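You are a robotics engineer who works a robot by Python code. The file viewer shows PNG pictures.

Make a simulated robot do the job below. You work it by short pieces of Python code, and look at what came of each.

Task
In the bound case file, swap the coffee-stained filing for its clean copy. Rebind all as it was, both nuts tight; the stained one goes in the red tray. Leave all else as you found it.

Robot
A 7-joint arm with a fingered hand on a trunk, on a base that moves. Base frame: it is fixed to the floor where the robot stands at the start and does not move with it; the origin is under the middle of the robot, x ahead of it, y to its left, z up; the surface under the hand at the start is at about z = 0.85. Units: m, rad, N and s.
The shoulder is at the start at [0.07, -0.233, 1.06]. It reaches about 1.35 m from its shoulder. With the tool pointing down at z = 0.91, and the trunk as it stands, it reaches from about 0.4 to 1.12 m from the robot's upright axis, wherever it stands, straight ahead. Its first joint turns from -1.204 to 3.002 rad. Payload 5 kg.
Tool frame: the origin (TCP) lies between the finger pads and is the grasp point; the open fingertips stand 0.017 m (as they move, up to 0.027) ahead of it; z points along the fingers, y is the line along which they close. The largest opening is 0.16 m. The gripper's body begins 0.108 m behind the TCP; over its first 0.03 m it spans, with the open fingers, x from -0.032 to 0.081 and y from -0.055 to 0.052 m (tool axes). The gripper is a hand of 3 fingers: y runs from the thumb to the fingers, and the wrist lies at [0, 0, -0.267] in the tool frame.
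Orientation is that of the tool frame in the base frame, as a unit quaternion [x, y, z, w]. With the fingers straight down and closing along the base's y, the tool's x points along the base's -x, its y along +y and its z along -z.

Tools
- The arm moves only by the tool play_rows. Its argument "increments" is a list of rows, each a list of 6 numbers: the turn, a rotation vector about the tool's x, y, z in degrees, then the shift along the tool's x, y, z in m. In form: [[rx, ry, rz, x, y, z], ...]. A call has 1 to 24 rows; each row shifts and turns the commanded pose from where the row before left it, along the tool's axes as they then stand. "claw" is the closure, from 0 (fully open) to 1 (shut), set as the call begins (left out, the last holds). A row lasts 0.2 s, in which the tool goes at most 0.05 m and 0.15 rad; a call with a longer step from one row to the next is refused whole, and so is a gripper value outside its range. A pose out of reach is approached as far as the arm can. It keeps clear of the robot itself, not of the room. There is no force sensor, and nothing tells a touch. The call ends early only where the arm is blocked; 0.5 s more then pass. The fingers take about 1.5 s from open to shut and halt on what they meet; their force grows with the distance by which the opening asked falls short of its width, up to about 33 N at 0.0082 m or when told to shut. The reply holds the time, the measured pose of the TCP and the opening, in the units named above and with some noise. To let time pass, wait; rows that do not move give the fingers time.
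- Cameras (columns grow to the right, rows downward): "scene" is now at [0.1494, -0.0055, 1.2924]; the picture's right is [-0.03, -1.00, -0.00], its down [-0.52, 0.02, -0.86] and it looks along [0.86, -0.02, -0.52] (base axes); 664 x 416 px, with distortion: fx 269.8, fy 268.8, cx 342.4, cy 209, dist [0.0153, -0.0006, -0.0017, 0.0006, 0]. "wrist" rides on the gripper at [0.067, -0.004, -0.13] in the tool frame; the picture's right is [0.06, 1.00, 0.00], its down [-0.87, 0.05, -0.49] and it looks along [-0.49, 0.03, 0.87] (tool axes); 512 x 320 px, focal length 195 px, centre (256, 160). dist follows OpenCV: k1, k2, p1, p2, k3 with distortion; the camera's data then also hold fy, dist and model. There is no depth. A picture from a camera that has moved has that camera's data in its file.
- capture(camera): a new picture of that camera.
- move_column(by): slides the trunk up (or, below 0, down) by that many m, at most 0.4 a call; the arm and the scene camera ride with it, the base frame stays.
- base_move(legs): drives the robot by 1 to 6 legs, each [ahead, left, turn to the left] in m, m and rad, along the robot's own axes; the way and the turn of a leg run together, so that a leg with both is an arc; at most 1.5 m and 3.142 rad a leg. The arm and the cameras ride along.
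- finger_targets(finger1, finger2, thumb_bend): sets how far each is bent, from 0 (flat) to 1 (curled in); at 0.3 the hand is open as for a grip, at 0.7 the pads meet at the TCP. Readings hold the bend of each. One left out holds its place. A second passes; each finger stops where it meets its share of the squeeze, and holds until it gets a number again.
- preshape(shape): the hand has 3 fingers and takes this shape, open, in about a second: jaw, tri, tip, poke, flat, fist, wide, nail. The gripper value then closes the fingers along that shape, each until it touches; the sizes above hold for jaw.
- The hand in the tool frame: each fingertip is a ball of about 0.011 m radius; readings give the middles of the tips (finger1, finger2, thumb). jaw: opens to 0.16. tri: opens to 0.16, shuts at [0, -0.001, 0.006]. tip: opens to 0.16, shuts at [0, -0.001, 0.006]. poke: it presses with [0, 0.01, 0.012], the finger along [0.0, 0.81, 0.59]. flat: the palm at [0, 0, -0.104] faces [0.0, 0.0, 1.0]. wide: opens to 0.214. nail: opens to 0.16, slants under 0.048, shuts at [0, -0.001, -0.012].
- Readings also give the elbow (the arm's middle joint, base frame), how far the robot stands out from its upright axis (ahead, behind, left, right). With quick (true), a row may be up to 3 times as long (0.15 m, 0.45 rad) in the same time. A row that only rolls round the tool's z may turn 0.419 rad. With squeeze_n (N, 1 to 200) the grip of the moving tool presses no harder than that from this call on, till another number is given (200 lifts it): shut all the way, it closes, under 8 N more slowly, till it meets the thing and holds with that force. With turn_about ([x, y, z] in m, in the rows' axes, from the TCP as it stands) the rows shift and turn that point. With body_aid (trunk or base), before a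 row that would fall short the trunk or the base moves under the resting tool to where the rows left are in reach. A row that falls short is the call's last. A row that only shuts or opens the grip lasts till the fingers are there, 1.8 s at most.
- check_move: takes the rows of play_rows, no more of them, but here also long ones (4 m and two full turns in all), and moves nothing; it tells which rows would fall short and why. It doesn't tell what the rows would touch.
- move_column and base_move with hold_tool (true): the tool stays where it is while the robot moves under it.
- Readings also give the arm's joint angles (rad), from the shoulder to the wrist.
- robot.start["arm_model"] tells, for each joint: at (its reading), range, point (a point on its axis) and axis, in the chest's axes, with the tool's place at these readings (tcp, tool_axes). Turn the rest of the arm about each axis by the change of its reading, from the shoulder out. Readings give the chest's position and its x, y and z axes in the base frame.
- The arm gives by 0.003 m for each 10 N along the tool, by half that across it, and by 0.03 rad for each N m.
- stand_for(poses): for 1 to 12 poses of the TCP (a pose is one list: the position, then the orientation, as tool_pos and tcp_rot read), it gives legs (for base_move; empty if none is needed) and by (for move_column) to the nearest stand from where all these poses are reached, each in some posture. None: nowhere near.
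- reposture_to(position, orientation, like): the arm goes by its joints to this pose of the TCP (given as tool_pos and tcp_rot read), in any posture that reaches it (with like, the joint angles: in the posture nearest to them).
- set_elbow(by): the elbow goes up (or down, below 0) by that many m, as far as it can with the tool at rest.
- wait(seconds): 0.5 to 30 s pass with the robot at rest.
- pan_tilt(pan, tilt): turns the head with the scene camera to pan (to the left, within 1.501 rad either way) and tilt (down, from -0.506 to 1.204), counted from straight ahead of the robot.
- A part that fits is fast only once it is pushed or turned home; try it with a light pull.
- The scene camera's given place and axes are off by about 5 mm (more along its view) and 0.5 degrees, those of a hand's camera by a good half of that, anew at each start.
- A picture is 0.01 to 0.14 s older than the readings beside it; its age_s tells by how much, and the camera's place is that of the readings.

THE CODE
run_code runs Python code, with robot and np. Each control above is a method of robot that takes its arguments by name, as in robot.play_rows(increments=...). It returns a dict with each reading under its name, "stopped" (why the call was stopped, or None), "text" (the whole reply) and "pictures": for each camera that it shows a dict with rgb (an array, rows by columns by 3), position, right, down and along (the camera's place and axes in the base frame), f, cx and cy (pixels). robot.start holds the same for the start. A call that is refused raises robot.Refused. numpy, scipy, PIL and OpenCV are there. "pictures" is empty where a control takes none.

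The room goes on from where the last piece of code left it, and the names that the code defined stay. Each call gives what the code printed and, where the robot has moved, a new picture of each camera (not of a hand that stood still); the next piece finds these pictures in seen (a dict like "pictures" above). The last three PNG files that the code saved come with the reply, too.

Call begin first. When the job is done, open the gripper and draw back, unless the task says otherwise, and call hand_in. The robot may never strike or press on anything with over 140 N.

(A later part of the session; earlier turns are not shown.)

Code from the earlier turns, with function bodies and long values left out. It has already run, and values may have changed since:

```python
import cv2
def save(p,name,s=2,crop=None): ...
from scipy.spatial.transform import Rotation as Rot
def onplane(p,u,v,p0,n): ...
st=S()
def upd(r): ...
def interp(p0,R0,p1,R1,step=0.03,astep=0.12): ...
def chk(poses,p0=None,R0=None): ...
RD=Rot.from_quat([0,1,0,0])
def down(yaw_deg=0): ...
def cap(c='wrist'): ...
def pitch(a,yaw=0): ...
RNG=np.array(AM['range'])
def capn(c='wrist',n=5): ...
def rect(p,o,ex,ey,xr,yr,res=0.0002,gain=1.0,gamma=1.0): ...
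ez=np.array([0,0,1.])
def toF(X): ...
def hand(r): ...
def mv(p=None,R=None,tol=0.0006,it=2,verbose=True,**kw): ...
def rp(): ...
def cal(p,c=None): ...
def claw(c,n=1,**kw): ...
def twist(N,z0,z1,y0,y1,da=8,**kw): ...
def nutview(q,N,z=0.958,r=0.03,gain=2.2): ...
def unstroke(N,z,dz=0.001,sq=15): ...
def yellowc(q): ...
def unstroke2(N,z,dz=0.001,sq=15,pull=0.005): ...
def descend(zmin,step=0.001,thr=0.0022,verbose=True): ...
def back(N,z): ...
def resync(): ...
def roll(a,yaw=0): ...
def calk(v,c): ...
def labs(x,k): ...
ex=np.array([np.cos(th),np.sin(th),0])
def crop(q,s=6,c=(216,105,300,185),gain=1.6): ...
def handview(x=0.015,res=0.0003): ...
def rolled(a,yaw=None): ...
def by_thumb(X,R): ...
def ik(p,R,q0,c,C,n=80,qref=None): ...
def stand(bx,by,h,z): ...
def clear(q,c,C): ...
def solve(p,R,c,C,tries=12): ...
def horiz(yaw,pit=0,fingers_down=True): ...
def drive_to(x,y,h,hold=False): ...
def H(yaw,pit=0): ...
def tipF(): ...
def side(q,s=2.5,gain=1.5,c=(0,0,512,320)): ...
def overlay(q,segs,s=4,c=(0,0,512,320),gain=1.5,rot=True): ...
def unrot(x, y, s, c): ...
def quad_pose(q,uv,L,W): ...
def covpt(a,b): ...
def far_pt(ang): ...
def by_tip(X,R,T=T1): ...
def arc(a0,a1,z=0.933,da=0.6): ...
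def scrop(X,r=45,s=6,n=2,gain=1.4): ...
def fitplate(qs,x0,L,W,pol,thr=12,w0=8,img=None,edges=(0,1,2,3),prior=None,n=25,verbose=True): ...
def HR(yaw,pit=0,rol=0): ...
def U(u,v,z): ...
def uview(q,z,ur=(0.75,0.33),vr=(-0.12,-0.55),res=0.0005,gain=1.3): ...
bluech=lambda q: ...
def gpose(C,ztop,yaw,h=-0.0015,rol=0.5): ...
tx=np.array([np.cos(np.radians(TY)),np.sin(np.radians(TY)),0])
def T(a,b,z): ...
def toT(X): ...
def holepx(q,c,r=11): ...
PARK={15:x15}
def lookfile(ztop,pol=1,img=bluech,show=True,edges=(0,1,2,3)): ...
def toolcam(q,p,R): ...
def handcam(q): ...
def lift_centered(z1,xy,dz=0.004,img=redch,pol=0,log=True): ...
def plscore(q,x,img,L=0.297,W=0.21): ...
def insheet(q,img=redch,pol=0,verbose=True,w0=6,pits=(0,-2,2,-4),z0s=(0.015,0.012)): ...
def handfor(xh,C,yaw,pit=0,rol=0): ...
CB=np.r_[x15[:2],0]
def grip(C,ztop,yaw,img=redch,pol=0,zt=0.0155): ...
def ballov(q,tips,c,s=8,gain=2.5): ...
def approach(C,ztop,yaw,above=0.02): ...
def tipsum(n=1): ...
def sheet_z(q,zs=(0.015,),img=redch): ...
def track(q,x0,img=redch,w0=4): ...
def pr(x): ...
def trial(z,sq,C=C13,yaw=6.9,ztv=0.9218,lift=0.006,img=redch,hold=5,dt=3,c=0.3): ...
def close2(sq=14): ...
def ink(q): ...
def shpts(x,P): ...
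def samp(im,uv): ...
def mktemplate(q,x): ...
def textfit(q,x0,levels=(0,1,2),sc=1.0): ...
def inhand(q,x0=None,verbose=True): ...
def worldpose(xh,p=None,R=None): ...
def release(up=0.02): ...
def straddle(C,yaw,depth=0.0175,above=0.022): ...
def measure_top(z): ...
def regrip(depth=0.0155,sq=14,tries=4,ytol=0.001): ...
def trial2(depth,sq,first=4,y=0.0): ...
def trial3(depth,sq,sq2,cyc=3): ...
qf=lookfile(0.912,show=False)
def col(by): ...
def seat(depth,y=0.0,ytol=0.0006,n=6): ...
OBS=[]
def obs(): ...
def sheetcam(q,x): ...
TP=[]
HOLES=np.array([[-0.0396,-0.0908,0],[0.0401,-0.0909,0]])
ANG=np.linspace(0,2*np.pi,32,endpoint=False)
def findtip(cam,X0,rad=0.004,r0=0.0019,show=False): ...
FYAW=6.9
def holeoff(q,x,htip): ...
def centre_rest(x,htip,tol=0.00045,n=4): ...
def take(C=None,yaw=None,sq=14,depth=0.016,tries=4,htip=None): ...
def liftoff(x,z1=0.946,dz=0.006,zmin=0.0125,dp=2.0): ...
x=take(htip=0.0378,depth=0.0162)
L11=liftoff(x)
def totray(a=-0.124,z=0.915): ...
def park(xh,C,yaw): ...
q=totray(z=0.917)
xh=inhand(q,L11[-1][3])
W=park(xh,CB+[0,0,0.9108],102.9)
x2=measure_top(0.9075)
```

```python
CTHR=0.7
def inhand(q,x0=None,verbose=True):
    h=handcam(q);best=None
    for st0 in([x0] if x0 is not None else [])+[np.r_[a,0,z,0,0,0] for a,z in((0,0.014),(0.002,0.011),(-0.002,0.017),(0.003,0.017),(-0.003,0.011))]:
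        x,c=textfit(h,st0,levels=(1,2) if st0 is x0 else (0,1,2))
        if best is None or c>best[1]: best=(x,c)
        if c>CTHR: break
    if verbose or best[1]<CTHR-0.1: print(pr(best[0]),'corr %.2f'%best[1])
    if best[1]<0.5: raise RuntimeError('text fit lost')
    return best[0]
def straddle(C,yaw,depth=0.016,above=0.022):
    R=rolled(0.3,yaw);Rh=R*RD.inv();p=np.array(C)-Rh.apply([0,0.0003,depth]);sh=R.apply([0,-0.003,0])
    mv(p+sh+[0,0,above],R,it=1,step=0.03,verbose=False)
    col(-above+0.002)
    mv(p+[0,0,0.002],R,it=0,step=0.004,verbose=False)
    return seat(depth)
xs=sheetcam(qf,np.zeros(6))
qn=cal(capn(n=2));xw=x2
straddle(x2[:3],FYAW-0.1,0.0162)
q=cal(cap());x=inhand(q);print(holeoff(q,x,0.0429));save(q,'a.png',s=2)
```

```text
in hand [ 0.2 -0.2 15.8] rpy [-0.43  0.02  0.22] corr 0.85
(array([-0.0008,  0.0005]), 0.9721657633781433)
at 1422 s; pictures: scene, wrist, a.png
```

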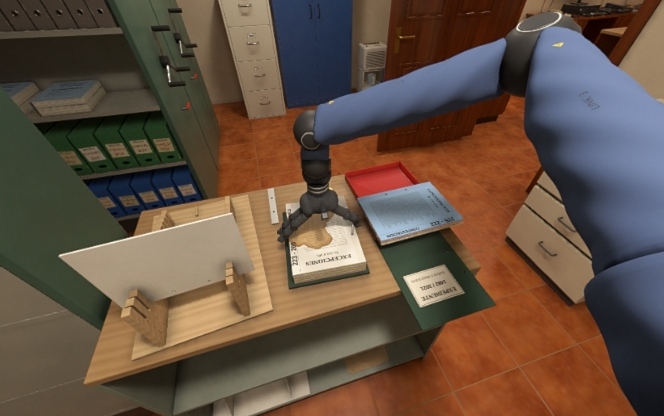

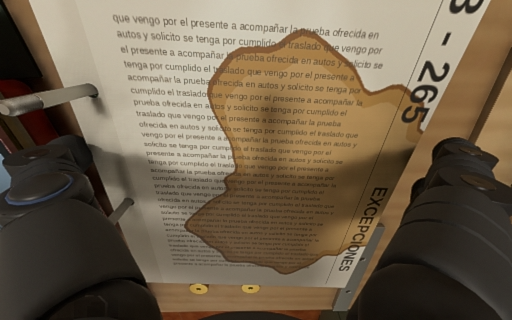

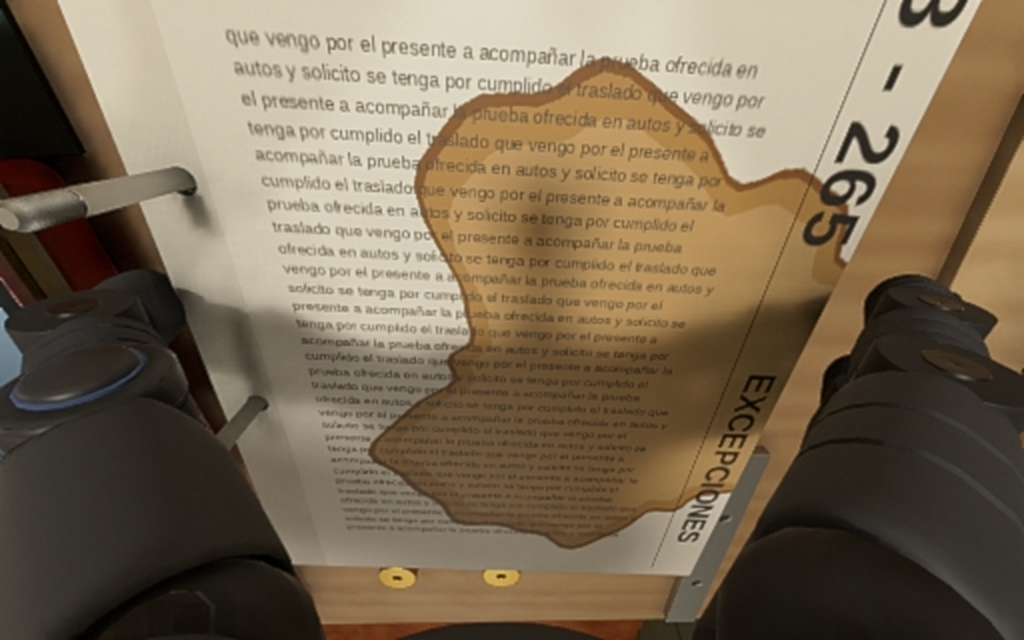

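```python
x=take(htip=0.0429,depth=0.016)
L10=liftoff(x)
save(np.hstack([crop(l[0],s=1.7,c=(20,50,160,240),gain=1.3) for l in L10[1:]]),'a.png',s=1)
```

```text
post off [-1.  -0.7] s 0.96 in hand [ 0.1  1.1 15.4] rpy [-0.3   0.02  0.25] 232.4
  post off [-0.4 -0.6] s 0.94 in hand [ 0.3  1.3 15.4] rpy [-0.3   0.01  0.25] 231.6
  post off [-0.5 -0.5] s 0.95 in hand [ 0.2  1.1 14.9] rpy [-0.26  0.03  0.23] 232.2
  post off [0.2 0. ] s 0.95 in hand [ 0.3  1.1 14.7] rpy [-0.24  0.01  0.27] 231.4
depth drifted
  post off [0.4 0.4] s 0.95 in hand [-1.  -0.  15.4] rpy [-0.38  0.04  0.26] 231.4
  post off [ 0.9 -0.4] s 0.97 in hand [-0.9 -0.1 15.4] rpy [-0.41  0.03  0.26] 231.7
  post off [0.4 0. ] s 0.96 in hand [-1.2  0.1 15.3] rpy [-0.42  0.03  0.21] 232.4
  post off after squeeze [0.4 0. ]
x0 [-1.2  0.1 15.3] closed 230.1 z 14.7 lifted in hand [-1.1 -0.3 13.8] rpy [-0.66 -0.28  0.22] 229.5
[  1.7  91.7 917.3] [ 7.  -0.6 -0.3] 229.5 in hand [-1.1 -0.3 13.7] rpy [-0.68 -0.67  0.22]
[  1.2  92.9 922.4] [ 7.  -0.8 -0.3] 229.5 in hand [-1.1 -0.2 13.6] rpy [-0.67 -0.86  0.21]
[  2.4  92.  927.8] [ 7.  -0.8 -0.3] 229.5 in hand [-1.1 -0.2 13.6] rpy [-0.67 -0.87  0.21]
[  2.1  91.4 935.2] [ 7.  -0.8 -0.3] 229.5 in hand [-1.1 -0.2 13.6] rpy [-0.67 -0.87  0.21]
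[  2.   92.  939.1] [ 7.  -0.8 -0.3] 229.5 in hand [-1.1 -0.2 13.6] rpy [-0.68 -0.9   0.21]
[  1.6  92.1 944.7] [ 7.  -0.7 -0.3] 229.5 in hand [-1.1 -0.1 13.6] rpy [-0.64 -0.78  0.2 ]
[  3.1  91.8 950.7] [ 7.  -0.6 -0.3] 229.5 in hand [-1.1 -0.1 13.5] rpy [-0.64 -0.71  0.2 ]
[  0.3  91.5 957. ] [ 7.  -0.6 -0.4] 229.5 in hand [-1.1 -0.1 13.5] rpy [-0.64 -0.72  0.2 ]
[  0.3  91.2 961.6] [ 7.  -0.8 -0.3] 229.5 in hand [-1.1 -0.1 13.5] rpy [-0.64 -0.74  0.2 ]
at 1438 s; pictures: scene, wrist, a.png
```

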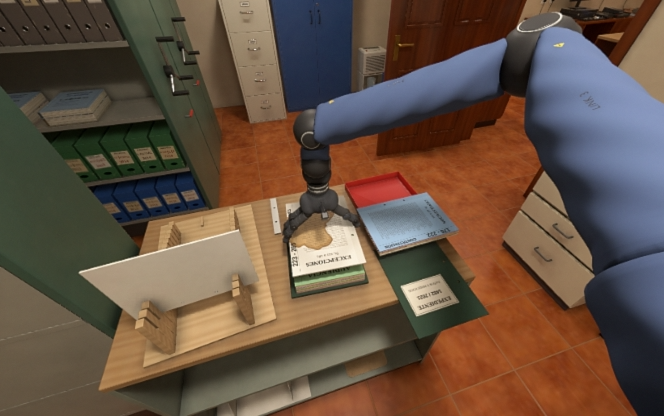

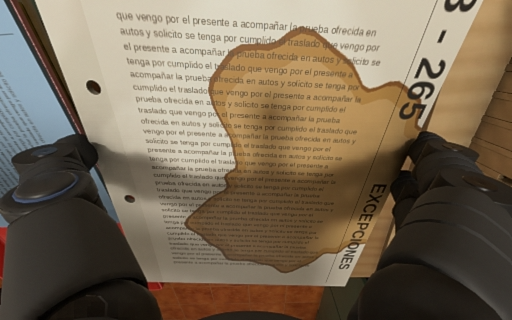

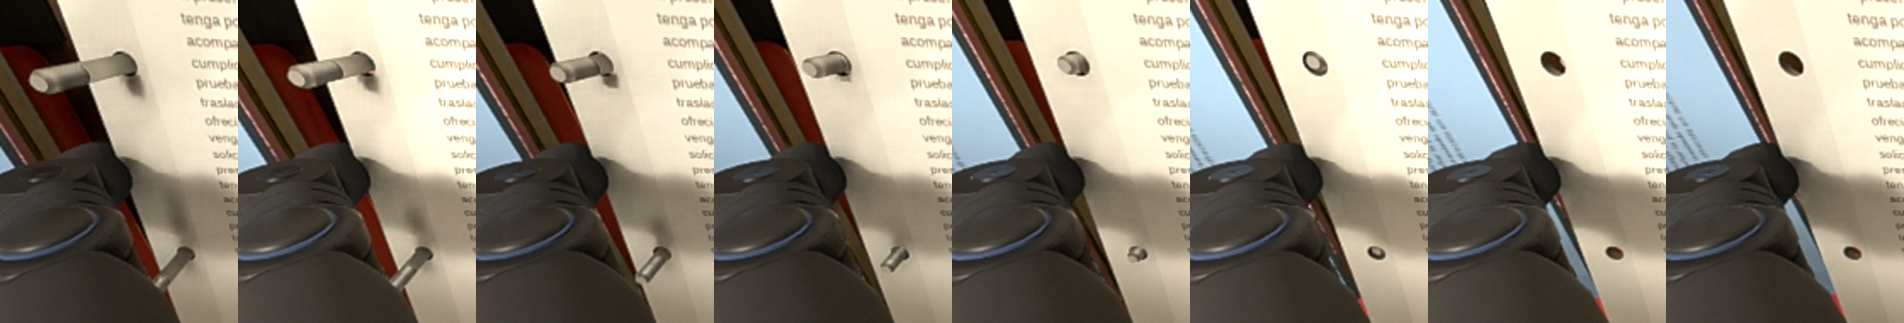

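```python
mv(np.r_[st.dp[:2],0.965],it=0,step=0.01,verbose=False)
mv(T(-0.06,0.0,0.965),rolled(0.3,55),it=0,step=0.025,astep=0.1,verbose=False)
mv(T(0.125,-0.002,0.95),rolled(0.3,103),it=0,step=0.02,astep=0.1)
col(-0.035)
q=cal(cap());xh=inhand(q,L10[-1][3]);save(q,'a.png',s=2.5);rp()
save(scrop(T(0.05,0,0.9),r=55,s=8,gain=1.1),'s.png',s=1)
```

```text
t 1445.5 p [ 1.0387 -0.1531  0.9515] err [-0.5 -0.3  1.5] rerr [-0.29 -0.01 -0.09] off [-1.1 -0.   2. ] gap 0.2076 q [1.689, 0.227, -2.257, 0.784, -1.159, 0.529, -1.171]
in hand [-1.  -0.  11.9] rpy [-0.91 -3.66  0.13] corr 0.79
t 1446.6 p [ 1.0396 -0.1523  0.9178] err [0.4 0.5 2.8] rerr [-0.38  0.06 -0.09] off [-1.1 -0.   2. ] gap 0.2075 q [1.688, 0.225, -2.258, 0.78, -1.157, 0.531, -1.171]
at 1447 s; pictures: scene, wrist, a.png, s.png
```

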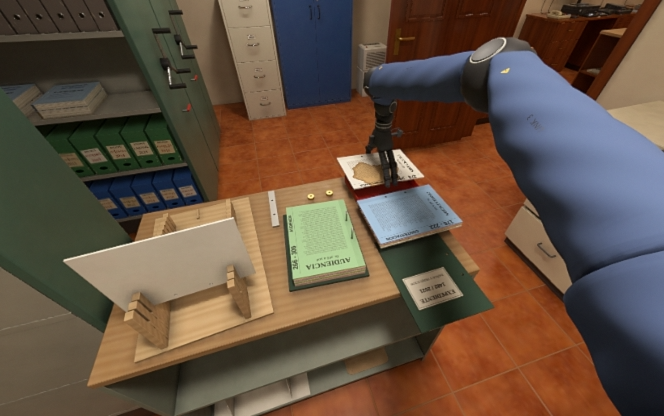

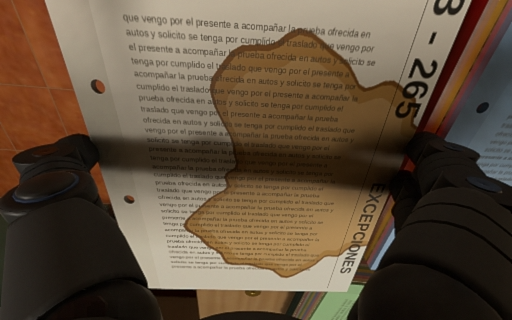

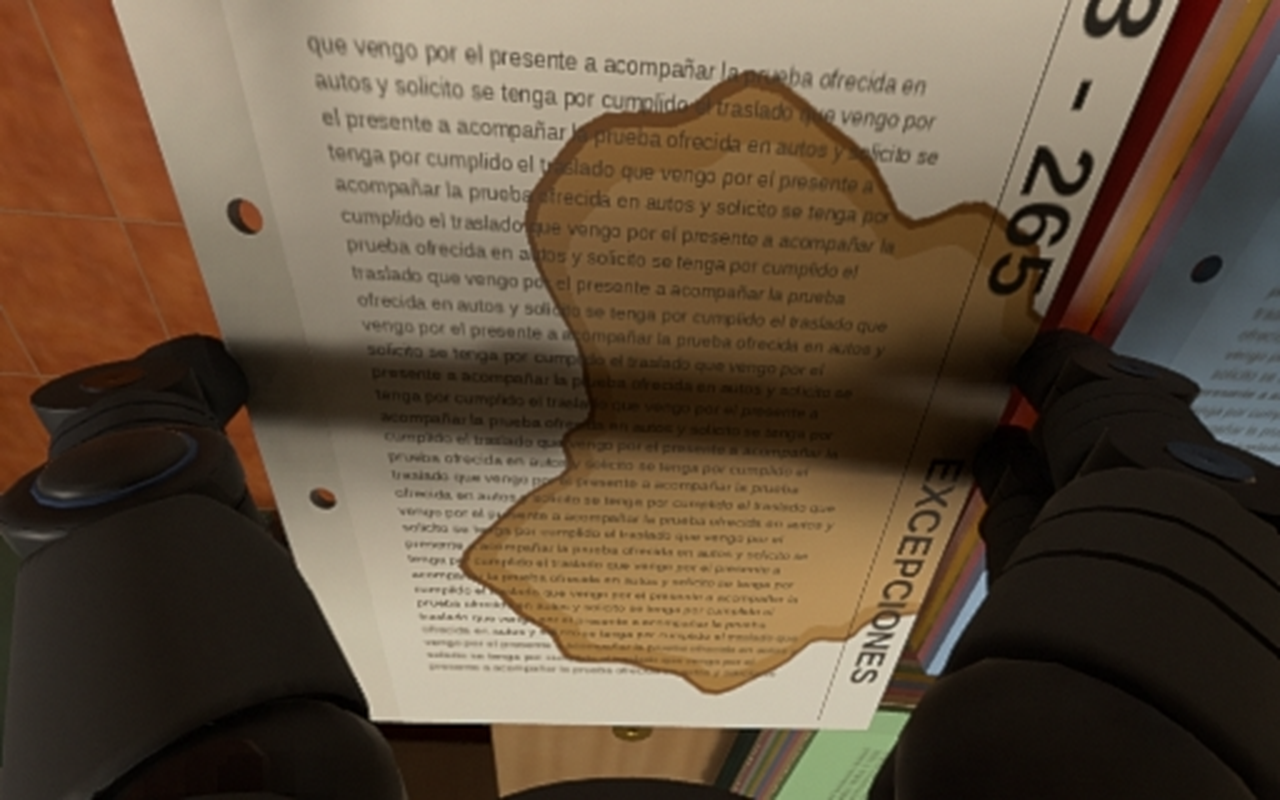

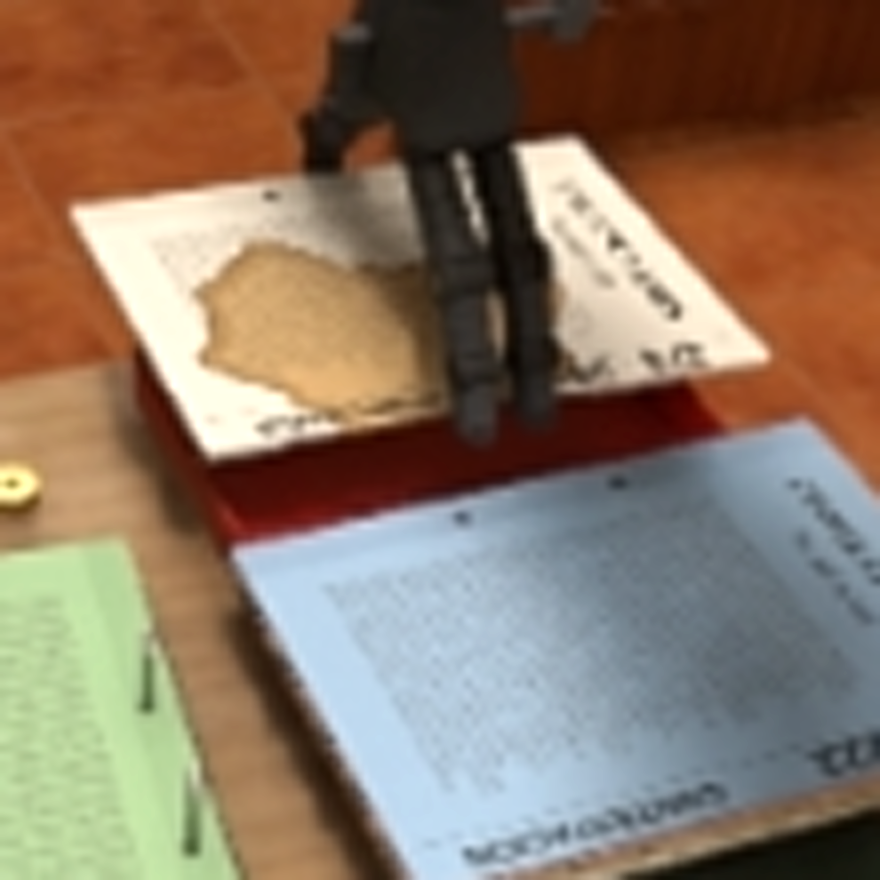

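```python
col(-0.028);col(-0.008);rp()
W=release(up=0.03);print(toT(W[0]),W[1]);PARK[10]=W
mv(T(0.05,-0.03,1.02),rolled(0.3,103),it=0,step=0.03,verbose=False)
save(capn(n=2)['rgb'],'a.png',s=2.5)
```

```text
t 1448.5 p [ 1.0397 -0.1525  0.8819] err [0.5 0.3 2.9] rerr [-0.4   0.23 -0.09] off [-1.1 -0.   2. ] gap 0.2075 q [1.686, 0.22, -2.264, 0.773, -1.159, 0.539, -1.175]
wide 0.214 [0.08, 0.08, 0.0] [[0.0149, 0.1176, -0.0108], [-0.0144, 0.1175, -0.0111], [0.0002, -0.1175, -0.0151]]
in hand [-1.   0.4 11.7] rpy [-0.46 -0.28  0.15] corr 0.78
[ 0.1256 -0.0025  0.8931] [103.0607   0.0089  -0.1006]
at 1455 s; pictures: scene, wrist, a.png
```

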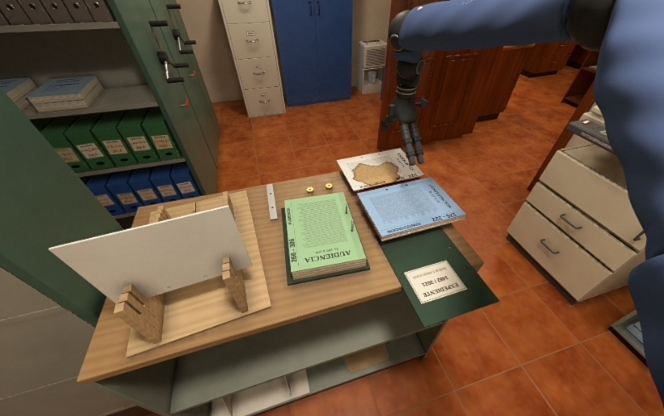

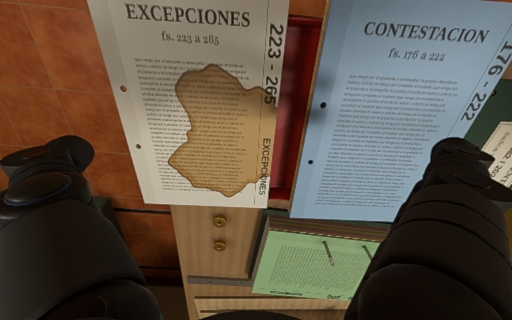

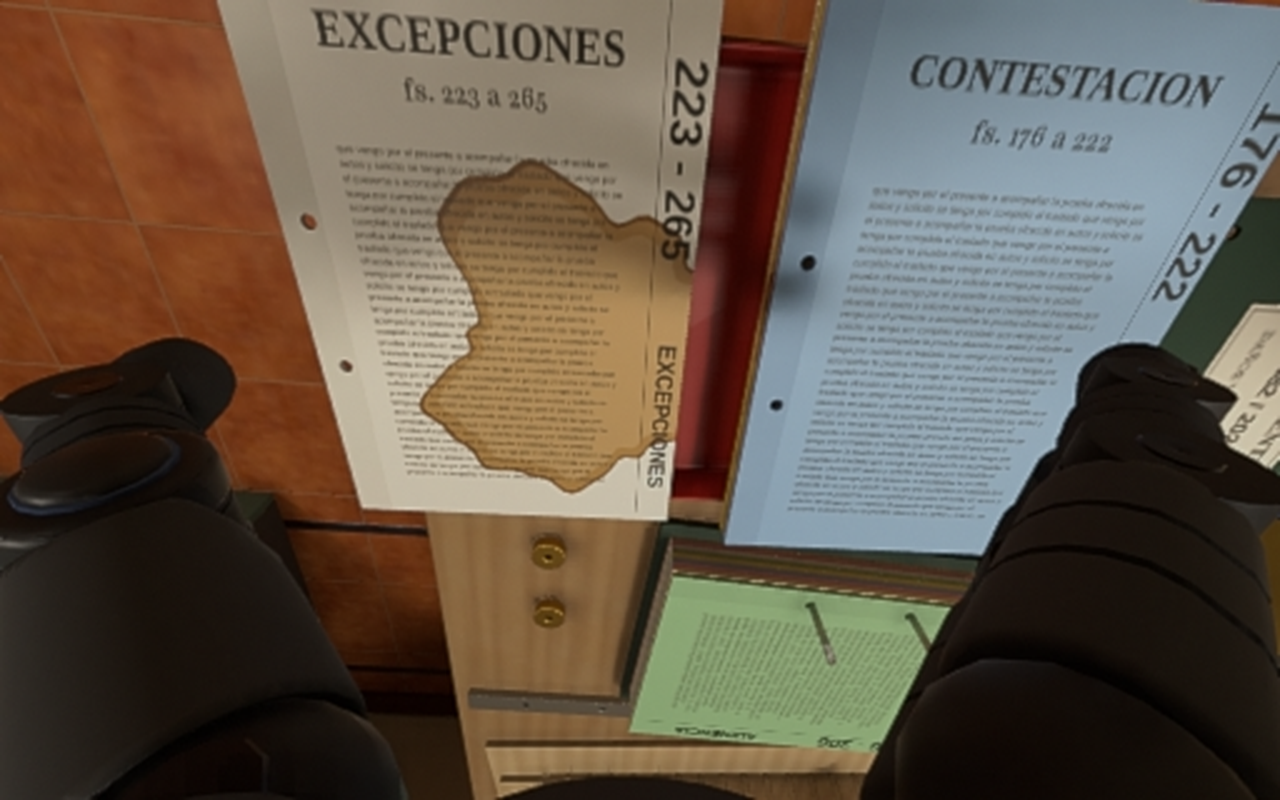

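```python
col(1.40-st.r['chest position'][2])
upd(robot.preshape(shape='jaw'));upd(robot.play_rows(increments=[[0]*6],claw=0.0,squeeze_n=200))
RY=16.0;rn=np.array([np.cos(np.radians(RY)),np.sin(np.radians(RY)),0]);rt=np.array([-rn[1],rn[0],0])
KC=np.array([0.528,0.4125,0])
def K(a,b,z): return KC+a*rn+b*rt+np.array([0,0,z])
mv(np.r_[0.85,0.05,1.25],down(150),it=0,step=0.04,astep=0.14,verbose=False)
mv(K(0.13,-0.04,1.25),down(196),it=0,step=0.04,astep=0.14)
k1=cal(capn(n=3));save(k1,'a.png',s=2.5)
```

```text
t 1464.0 p [0.6623 0.4099 1.2482] err [-1.7  0.  -1.8] rerr [-0.02  0.11 -0.02] off [-1.1 -0.   2. ] gap 0.1599 q [2.215, -0.197, -1.929, 1.489, -1.122, 0.665, -1.702]
at 1464 s; pictures: scene, wrist, a.png
```

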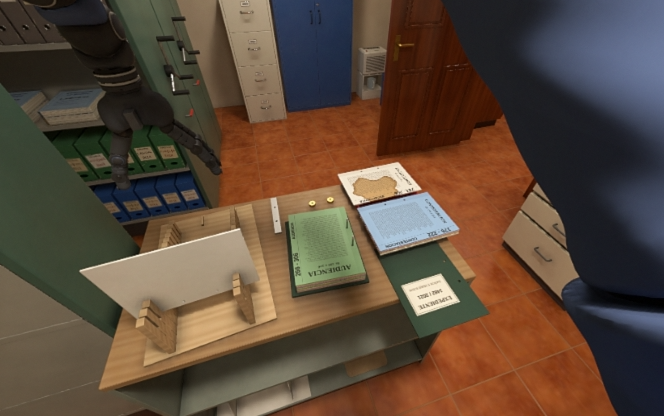

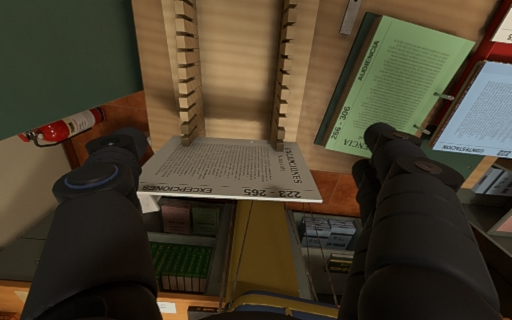

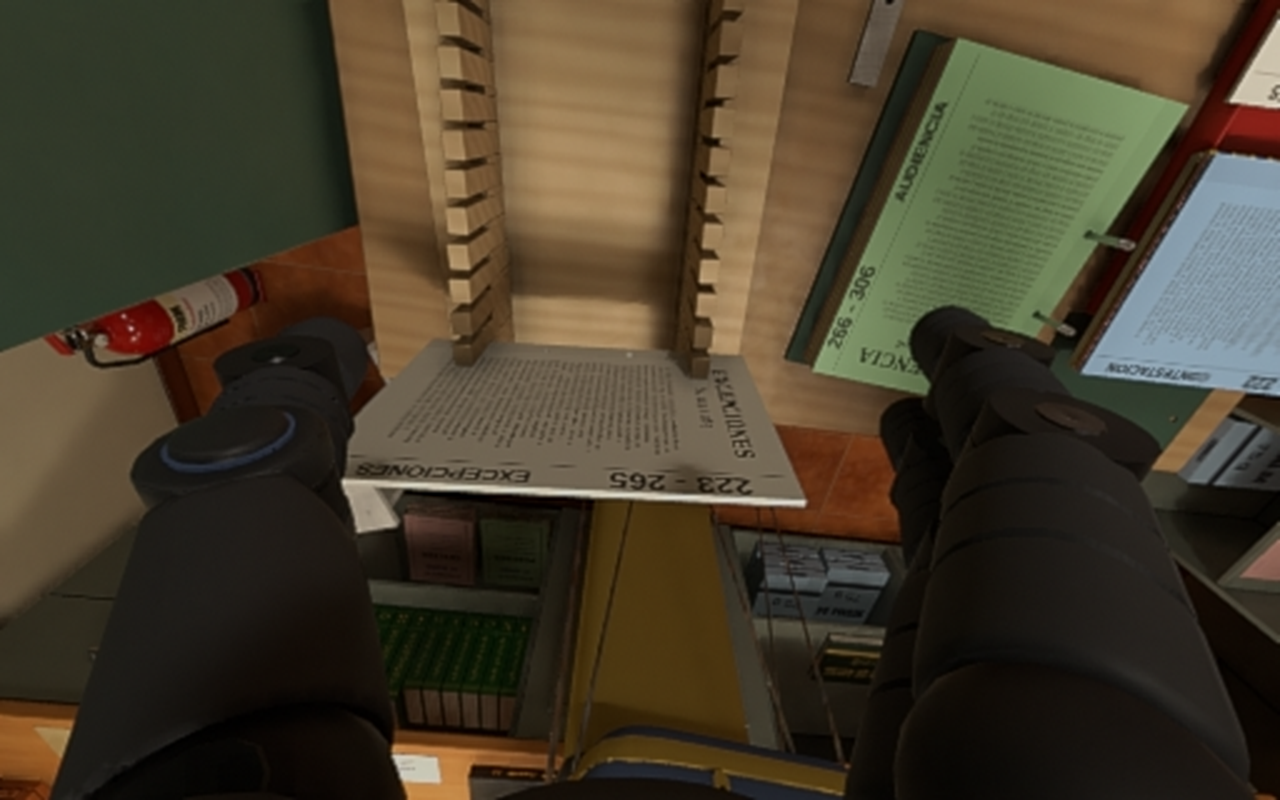

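```python
mv(K(0.11,0,1.20),pitch(20,196),it=0,step=0.03,astep=0.1)
k2=cal(capn(n=3));save(k2,'a.png',s=2.5)
Rk=Rot.from_matrix(np.stack([rt,[0,0,1],rn],1))
x0=np.r_[K(0,0,1.061),Rk.as_rotvec()]
xk=fitplate([k1,k2],x0,0.297,0.21,0,thr=6,w0=10,img=bluech,verbose=False)
def toK(X): X=np.array(X)-KC;return np.array([X@rn,X@rt,X[2]])
def showk(x): 
    Rr=Rot.from_rotvec(x[3:]);M=Rr.as_matrix();print(toK(x[:3]),'normal yaw %.2f elev %.2f, long edge slope %.2f'%(np.degrees(np.arctan2(M[1,2],M[0,2])),np.degrees(np.arcsin(M[2,2])),np.degrees(np.arcsin(M[2,0]))))
showk(xk)
xk2,c=textfit(k2,xk,levels=(0,1,2),sc=0.6);showk(xk2);print(c)
obj=np.array([[-.1485,-.105,0],[.1485,-.105,0],[.1485,.105,0],[-.1485,.105,0]]);cs=shpts(xk2,obj)
save(overlay(k2,[(cs[i],cs[(i+1)%4]) for i in range(4)],s=3,gain=1.2,rot=False),'a.png',s=1)
```

```text
t 1465.5 p [0.6328 0.4454 1.1965] err [-0.9  2.6 -3.5] rerr [-0.06 -0.11  0.13] off [-1.1 -0.   2. ] gap 0.1599 q [2.126, -0.377, -2.065, 1.213, -1.208, 1.051, -1.892]
[0.0063 0.005  1.051 ] normal yaw 16.61 elev 0.88, long edge slope -0.18
[0.0057 0.0053 1.0448] normal yaw 18.23 elev -8.62, long edge slope 4.25
0.2757808408182106
at 1465 s; pictures: scene, wrist, a.png
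```

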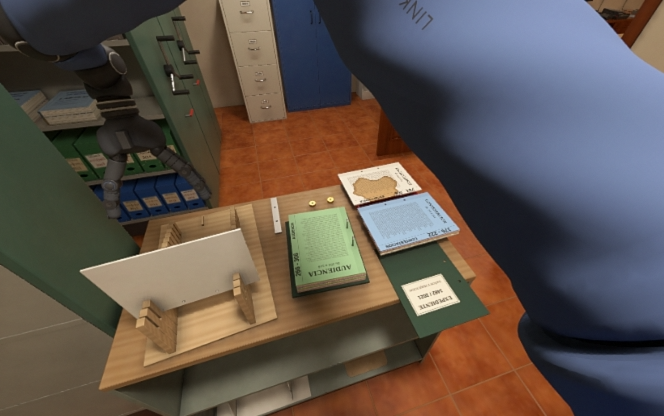

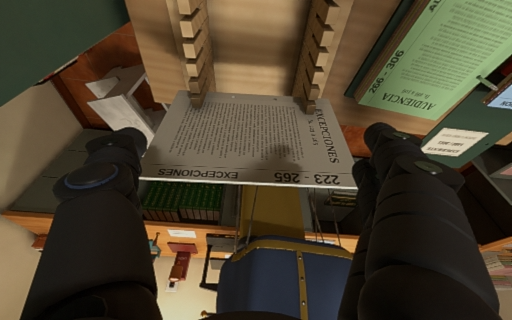

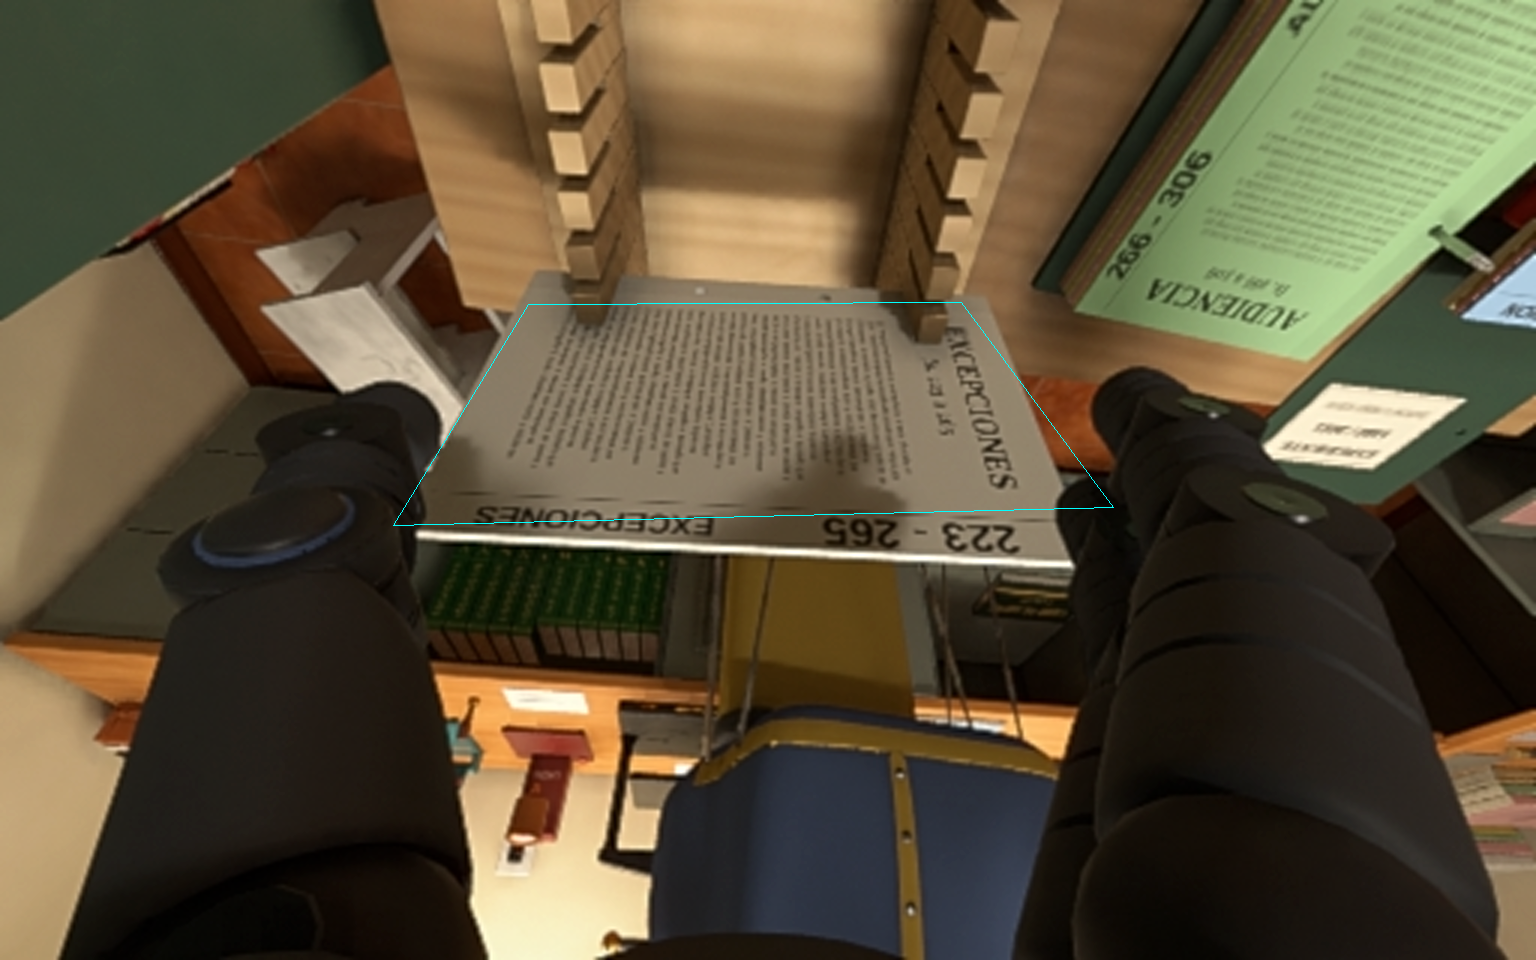

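```python
xk2,c=textfit(k2,xk,levels=(2,2),sc=0.7);showk(xk2);print(c)
cs=shpts(xk,obj)
save(np.vstack([overlay(k,[(cs[i],cs[(i+1)%4]) for i in range(4)],s=5,c=(120,80,380,215),gain=1.3,rot=False) for k in(k1,k2)]),'a.png',s=1)
Mk=Rot.from_rotvec(xk[3:]).as_matrix()
for u,v in((590/3,322/3),(932/3,343/3)): print(toK(onplane(k2,u,v,xk[:3],Mk[:,2])))
print([toK(c) for c in cs])
```

```text
[0.0069 0.0036 1.049 ] normal yaw 16.22 elev -0.08, long edge slope 0.13
0.8325498361483006
[0.006  0.1047 0.9991]
[ 0.0081 -0.0995  1.0025]
[array([ 0.0095, -0.1438,  0.9465]), array([0.0063, 0.1531, 0.9456]), array([0.0031, 0.1538, 1.1555]), array([ 0.0062, -0.1432,  1.1565])]
at 1465 s; pictures: a.png
```

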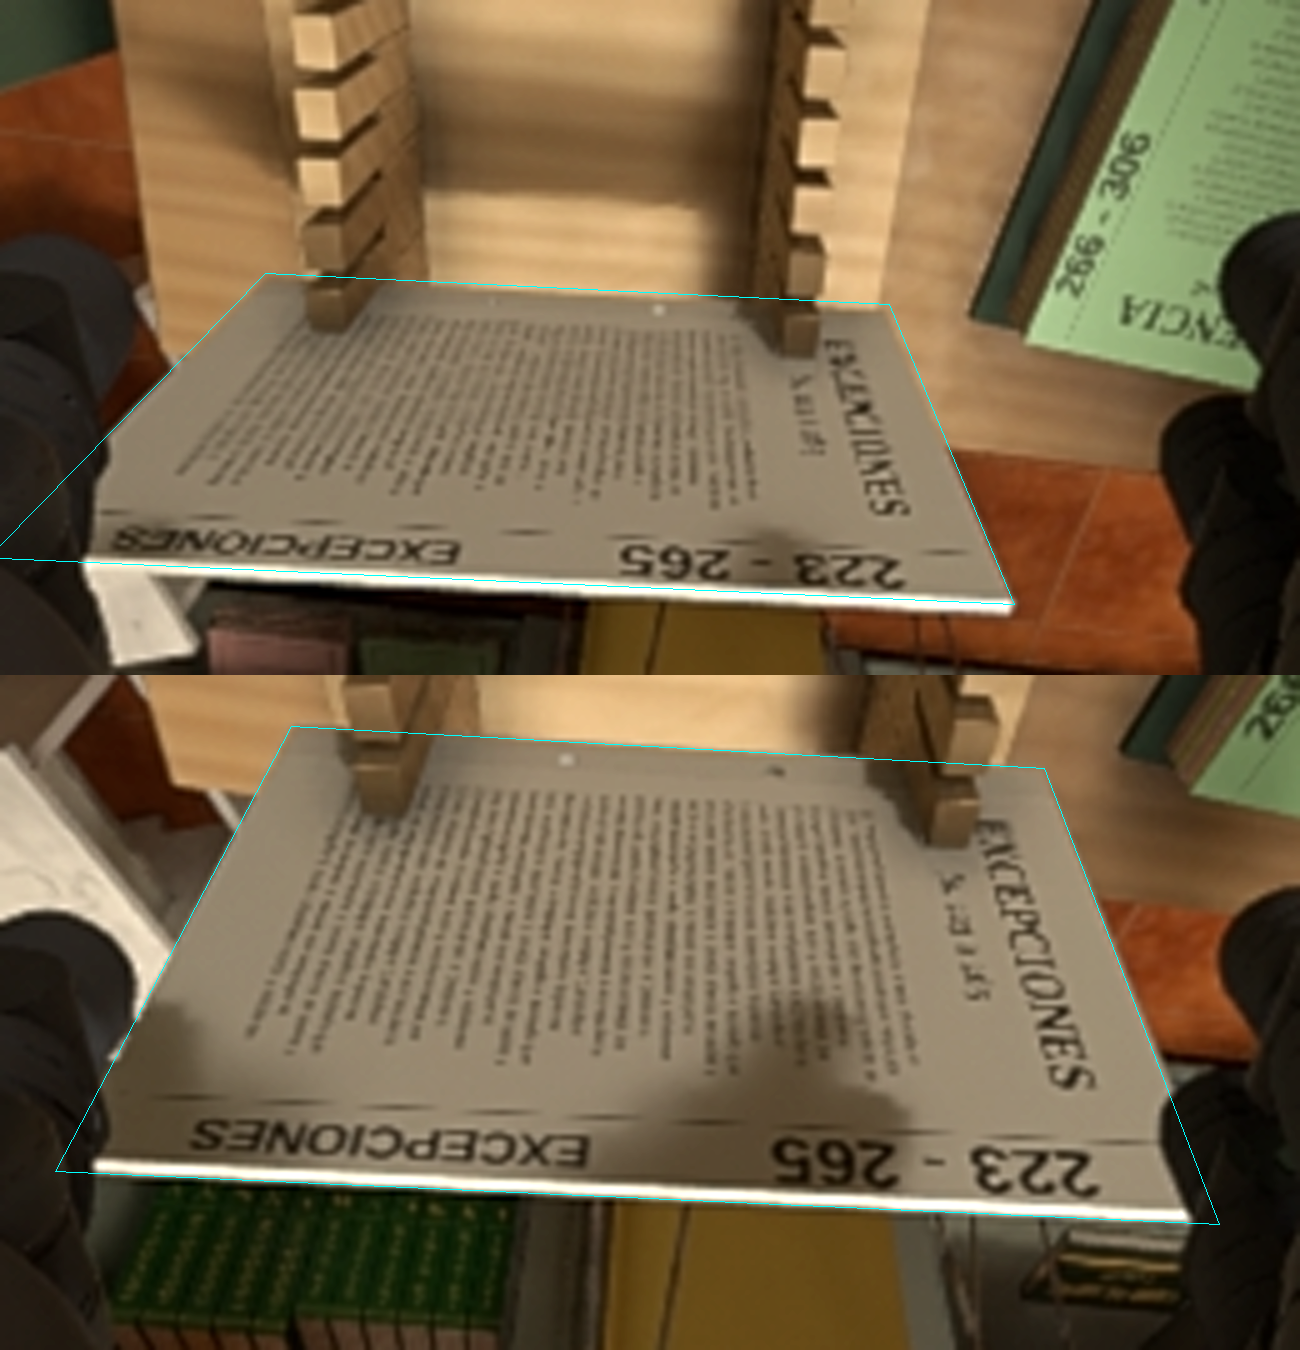

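```python
PK=K(0.0045,0.0036,1.115);RK=down(106.2)
print((H(13,90)*down(103).inv()).magnitude())
def arcpose(theta,hp=None,aS=-0.081,zS=0.910,L=0.171):
    t=np.radians(theta);return T(aS,-0.001,zS)+L*(-np.sin(t)*tx+np.cos(t)*ez),H(13,90-(theta if hp is None else hp))
path=[(PK+[0,0,0.09],down(150)),(PK+[0,0,0.09],RK),(PK,RK),(PK+[0,0,0.10],RK),(np.r_[0.7,0.1,1.215],down(104)),(arcpose(0)[0]+[0,0,0.08],down(103))]+[arcpose(t) for t in(0,20,40,55,70,80)]+[arcpose(89,80)]
path.append((path[-1][0]-0.08*tx,path[-1][1]))
chk(path)
c=np.array(st.r['chest position']);C=np.array(st.r['chest axes']).T;qq=np.array(st.r['joint angles']);pp,RR=st.p,st.R
for p,R in path:
    for a,b in interp(pp,RR,p,R,0.04,0.15): qq,e=ik(a,b,qq,c,C)
    pp,RR=p,R;print(np.round(p,3),np.round(qq,2),round(e,4),round(clear(qq,c,C),3))
print(RNG.T)
```

```text
2.7194799110210365e-16
every row is in reach
fingertips at the last pose, as now bent (base frame): [[0.59, -0.272, 0.821], [0.583, -0.243, 0.821], [0.616, -0.25, 1.001]]
[0.531 0.417 1.205] [ 2.08 -0.17 -1.71  1.74 -1.25  0.45 -0.68] 0.0 0.057
[0.531 0.417 1.205] [ 2.02 -0.16 -1.66  1.73 -1.33  0.41  0.06] 0.0 0.062
[0.531 0.417 1.115] [ 1.91 -0.18 -1.73  1.74 -1.29  0.29  0.08] 0.0 0.068
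[0.531 0.417 1.215] [ 2.04 -0.16 -1.65  1.72 -1.34  0.43  0.06] 0.0 0.061
[0.7   0.1   1.215] [ 2.05  0.36 -1.84  1.85 -1.35  0.4  -0.35] 0.0 0.122
[ 0.838 -0.198  1.161] [ 2.03  0.65 -2.07  1.58 -1.35  0.36 -0.93] 0.0 0.158
[ 0.838 -0.198  1.081] [ 1.92  0.66 -2.07  1.59 -1.29  0.27 -0.91] 0.0 0.163
[ 0.781 -0.211  1.071] [ 1.92  0.94 -2.03  1.99 -1.08 -0.13 -0.79] 0.0 0.188
[ 0.731 -0.223  1.041] [ 1.81  1.18 -2.06  2.24 -0.74 -0.56 -0.96] 0.0 0.208
[ 0.702 -0.23   1.008] [ 1.57  1.33 -2.12  2.32 -0.08 -0.75 -1.51] 0.0 0.181
[ 0.682 -0.234  0.968] [ 1.27  1.28 -2.22  2.26  0.75 -0.62 -2.09] 0.0 0.112
[ 0.674 -0.236  0.94 ] [ 1.1   1.18 -2.24  2.16  1.11 -0.45 -2.25] 0.0 0.062
[ 0.672 -0.237  0.913] [ 1.06  1.15 -2.24  2.11  1.15 -0.43 -2.24] 0.0 0.035
[ 0.594 -0.255  0.913] [ 0.98  1.22 -2.29  2.2   1.25 -0.33 -2.34] 0.0 0.07
[[-1.1519 -0.4014 -2.5656  0.0349 -1.4661 -2.0071 -3.002 ]
 [ 2.9671  2.5656  2.5656  2.5133  1.4661  2.0071  3.002 ]]
at 1465 s; pictures: scene, wrist
```

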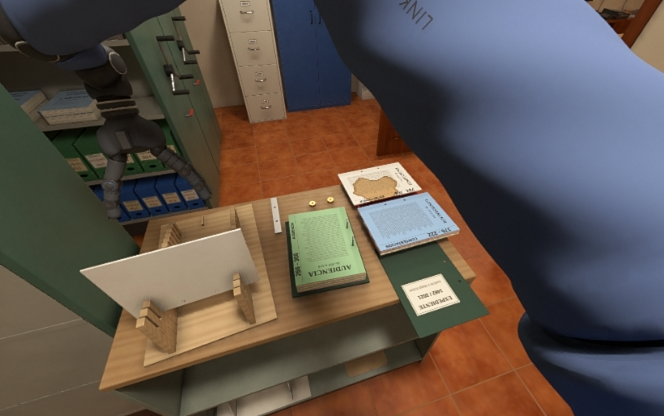

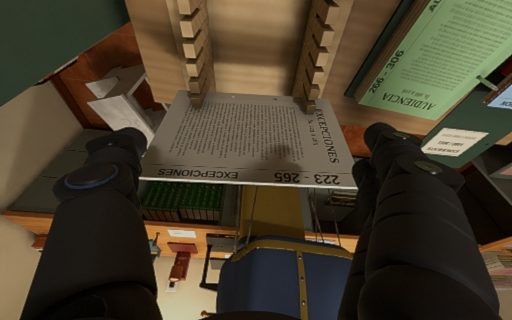

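```python
mv(K(0.09,0,1.23),down(190),it=0,step=0.03,astep=0.12,verbose=False)
claw(0.65)
mv(PK+[0,0,0.085],RK,it=1,step=0.03,astep=0.14)
k3=cal(capn(n=2));cs=shpts(xk2,obj)
save(overlay(k3,[(cs[i],cs[(i+1)%4]) for i in range(4)],s=2.5,gain=1.2,rot=False),'a.png',s=1)
```

```text
jaw 0.0555 [0.56, 0.56, 0.56] [[0.0151, 0.0381, 0.0057], [-0.0149, 0.0378, 0.0058], [0.0006, -0.0392, 0.0053]]
t 1472.6 p [0.5301 0.4176 1.2014] err [-1.2  0.4  1.4] rerr [-0.05 -0.25 -0.1 ] off [-1.1 -0.3  5.5] gap 0.0558 q [2.087, -0.18, -1.716, 1.742, -1.243, 0.454, 0.101]
at 1473 s; pictures: scene, wrist, a.png
```

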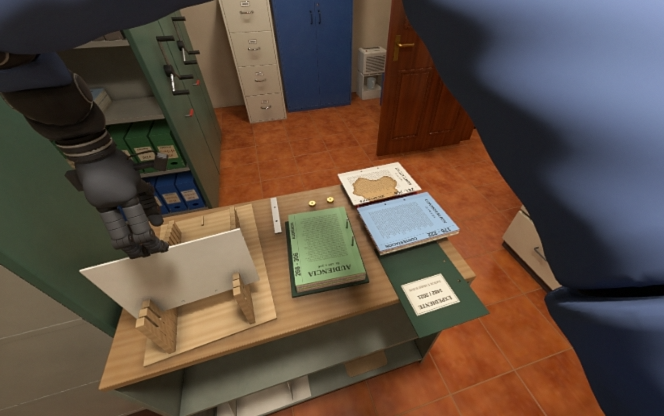

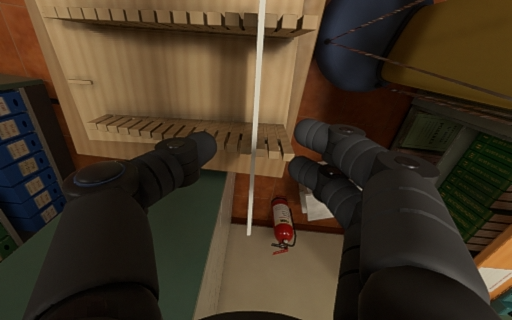

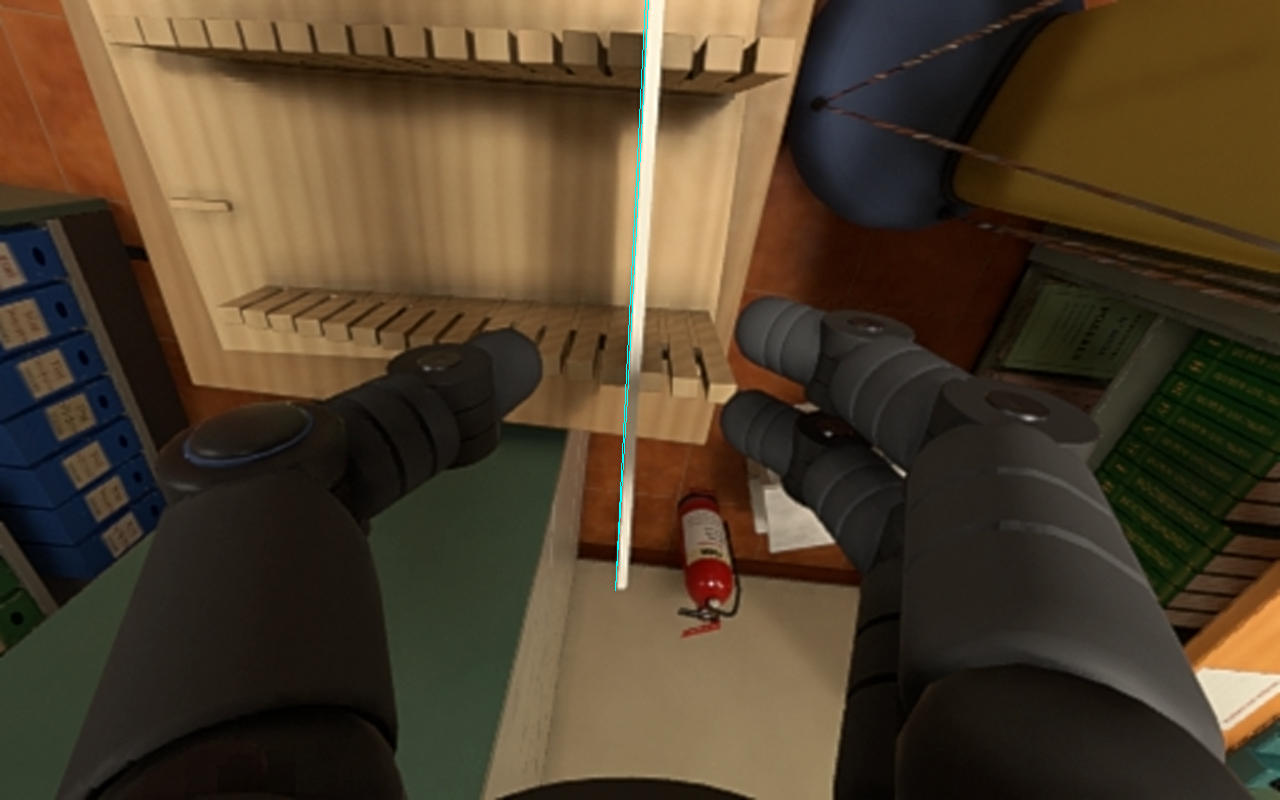

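```python
mv(PK,RK,it=1,step=0.015)
claw(0.9,n=1,squeeze_n=200);claw(1.0,n=2,squeeze_n=8);claw(1.0,n=2,squeeze_n=200);rp()
ka=cal(cap())
col(0.02);kb=cal(cap());hand(st.r)
col(0.04);col(0.04);rp();hand(st.r);kc=cal(cap())
save(np.hstack([crop(k,s=2.5,c=(156,0,356,320),gain=1.2) for k in(ka,kb,kc)]),'a.png',s=1)
print(st.r['trunk travel left (down, up)'])
```

```text
t 1474.9 p [0.5323 0.4164 1.1152] err [ 1.  -0.8  0.2] rerr [-0.25  0.05 -0.1 ] off [-0.4 -0.5  3.7] gap 0.0558 q [1.99, -0.204, -1.798, 1.756, -1.189, 0.344, 0.122]
jaw 0.0166 [0.66, 0.66, 0.66] [[0.0146, 0.0172, 0.0059], [-0.0149, 0.018, 0.0057], [0.0003, -0.0193, 0.004]]
jaw 0.0008 [0.7, 0.7, 0.69] [[0.0153, 0.0102, 0.0074], [-0.0151, 0.0106, 0.0055], [0.0, -0.0118, 0.0059]]
jaw 0.0018 [0.71, 0.71, 0.69] [[0.0146, 0.0095, 0.006], [-0.015, 0.0092, 0.0049], [0.0001, -0.0117, 0.0036]]
t 1478.8 p [0.5302 0.4167 1.1144] err [-1.1 -0.5 -0.6] rerr [-0.27  0.21 -0.1 ] off [-0.4 -0.5  3.7] gap 0.0018 q [1.99, -0.206, -1.799, 1.756, -1.189, 0.344, 0.122]
jaw 0.0017 [0.71, 0.71, 0.7] [[0.0146, 0.0095, 0.006], [-0.015, 0.0092, 0.0049], [0.0001, -0.0117, 0.0036]]
t 1482.0 p [0.531  0.417  1.2147] err [-0.3 -0.2 -0.3] rerr [-0.18  0.14 -0.1 ] off [-0.4 -0.5  3.7] gap 0.0017 q [1.997, -0.206, -1.803, 1.758, -1.178, 0.347, 0.126]
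jaw 0.0017 [0.71, 0.71, 0.7] [[0.0146, 0.0095, 0.006], [-0.0149, 0.01, 0.0052], [0.0001, -0.0117, 0.0036]]
[-0.888, 0.052]
at 1482 s; pictures: scene, wrist, a.png
```

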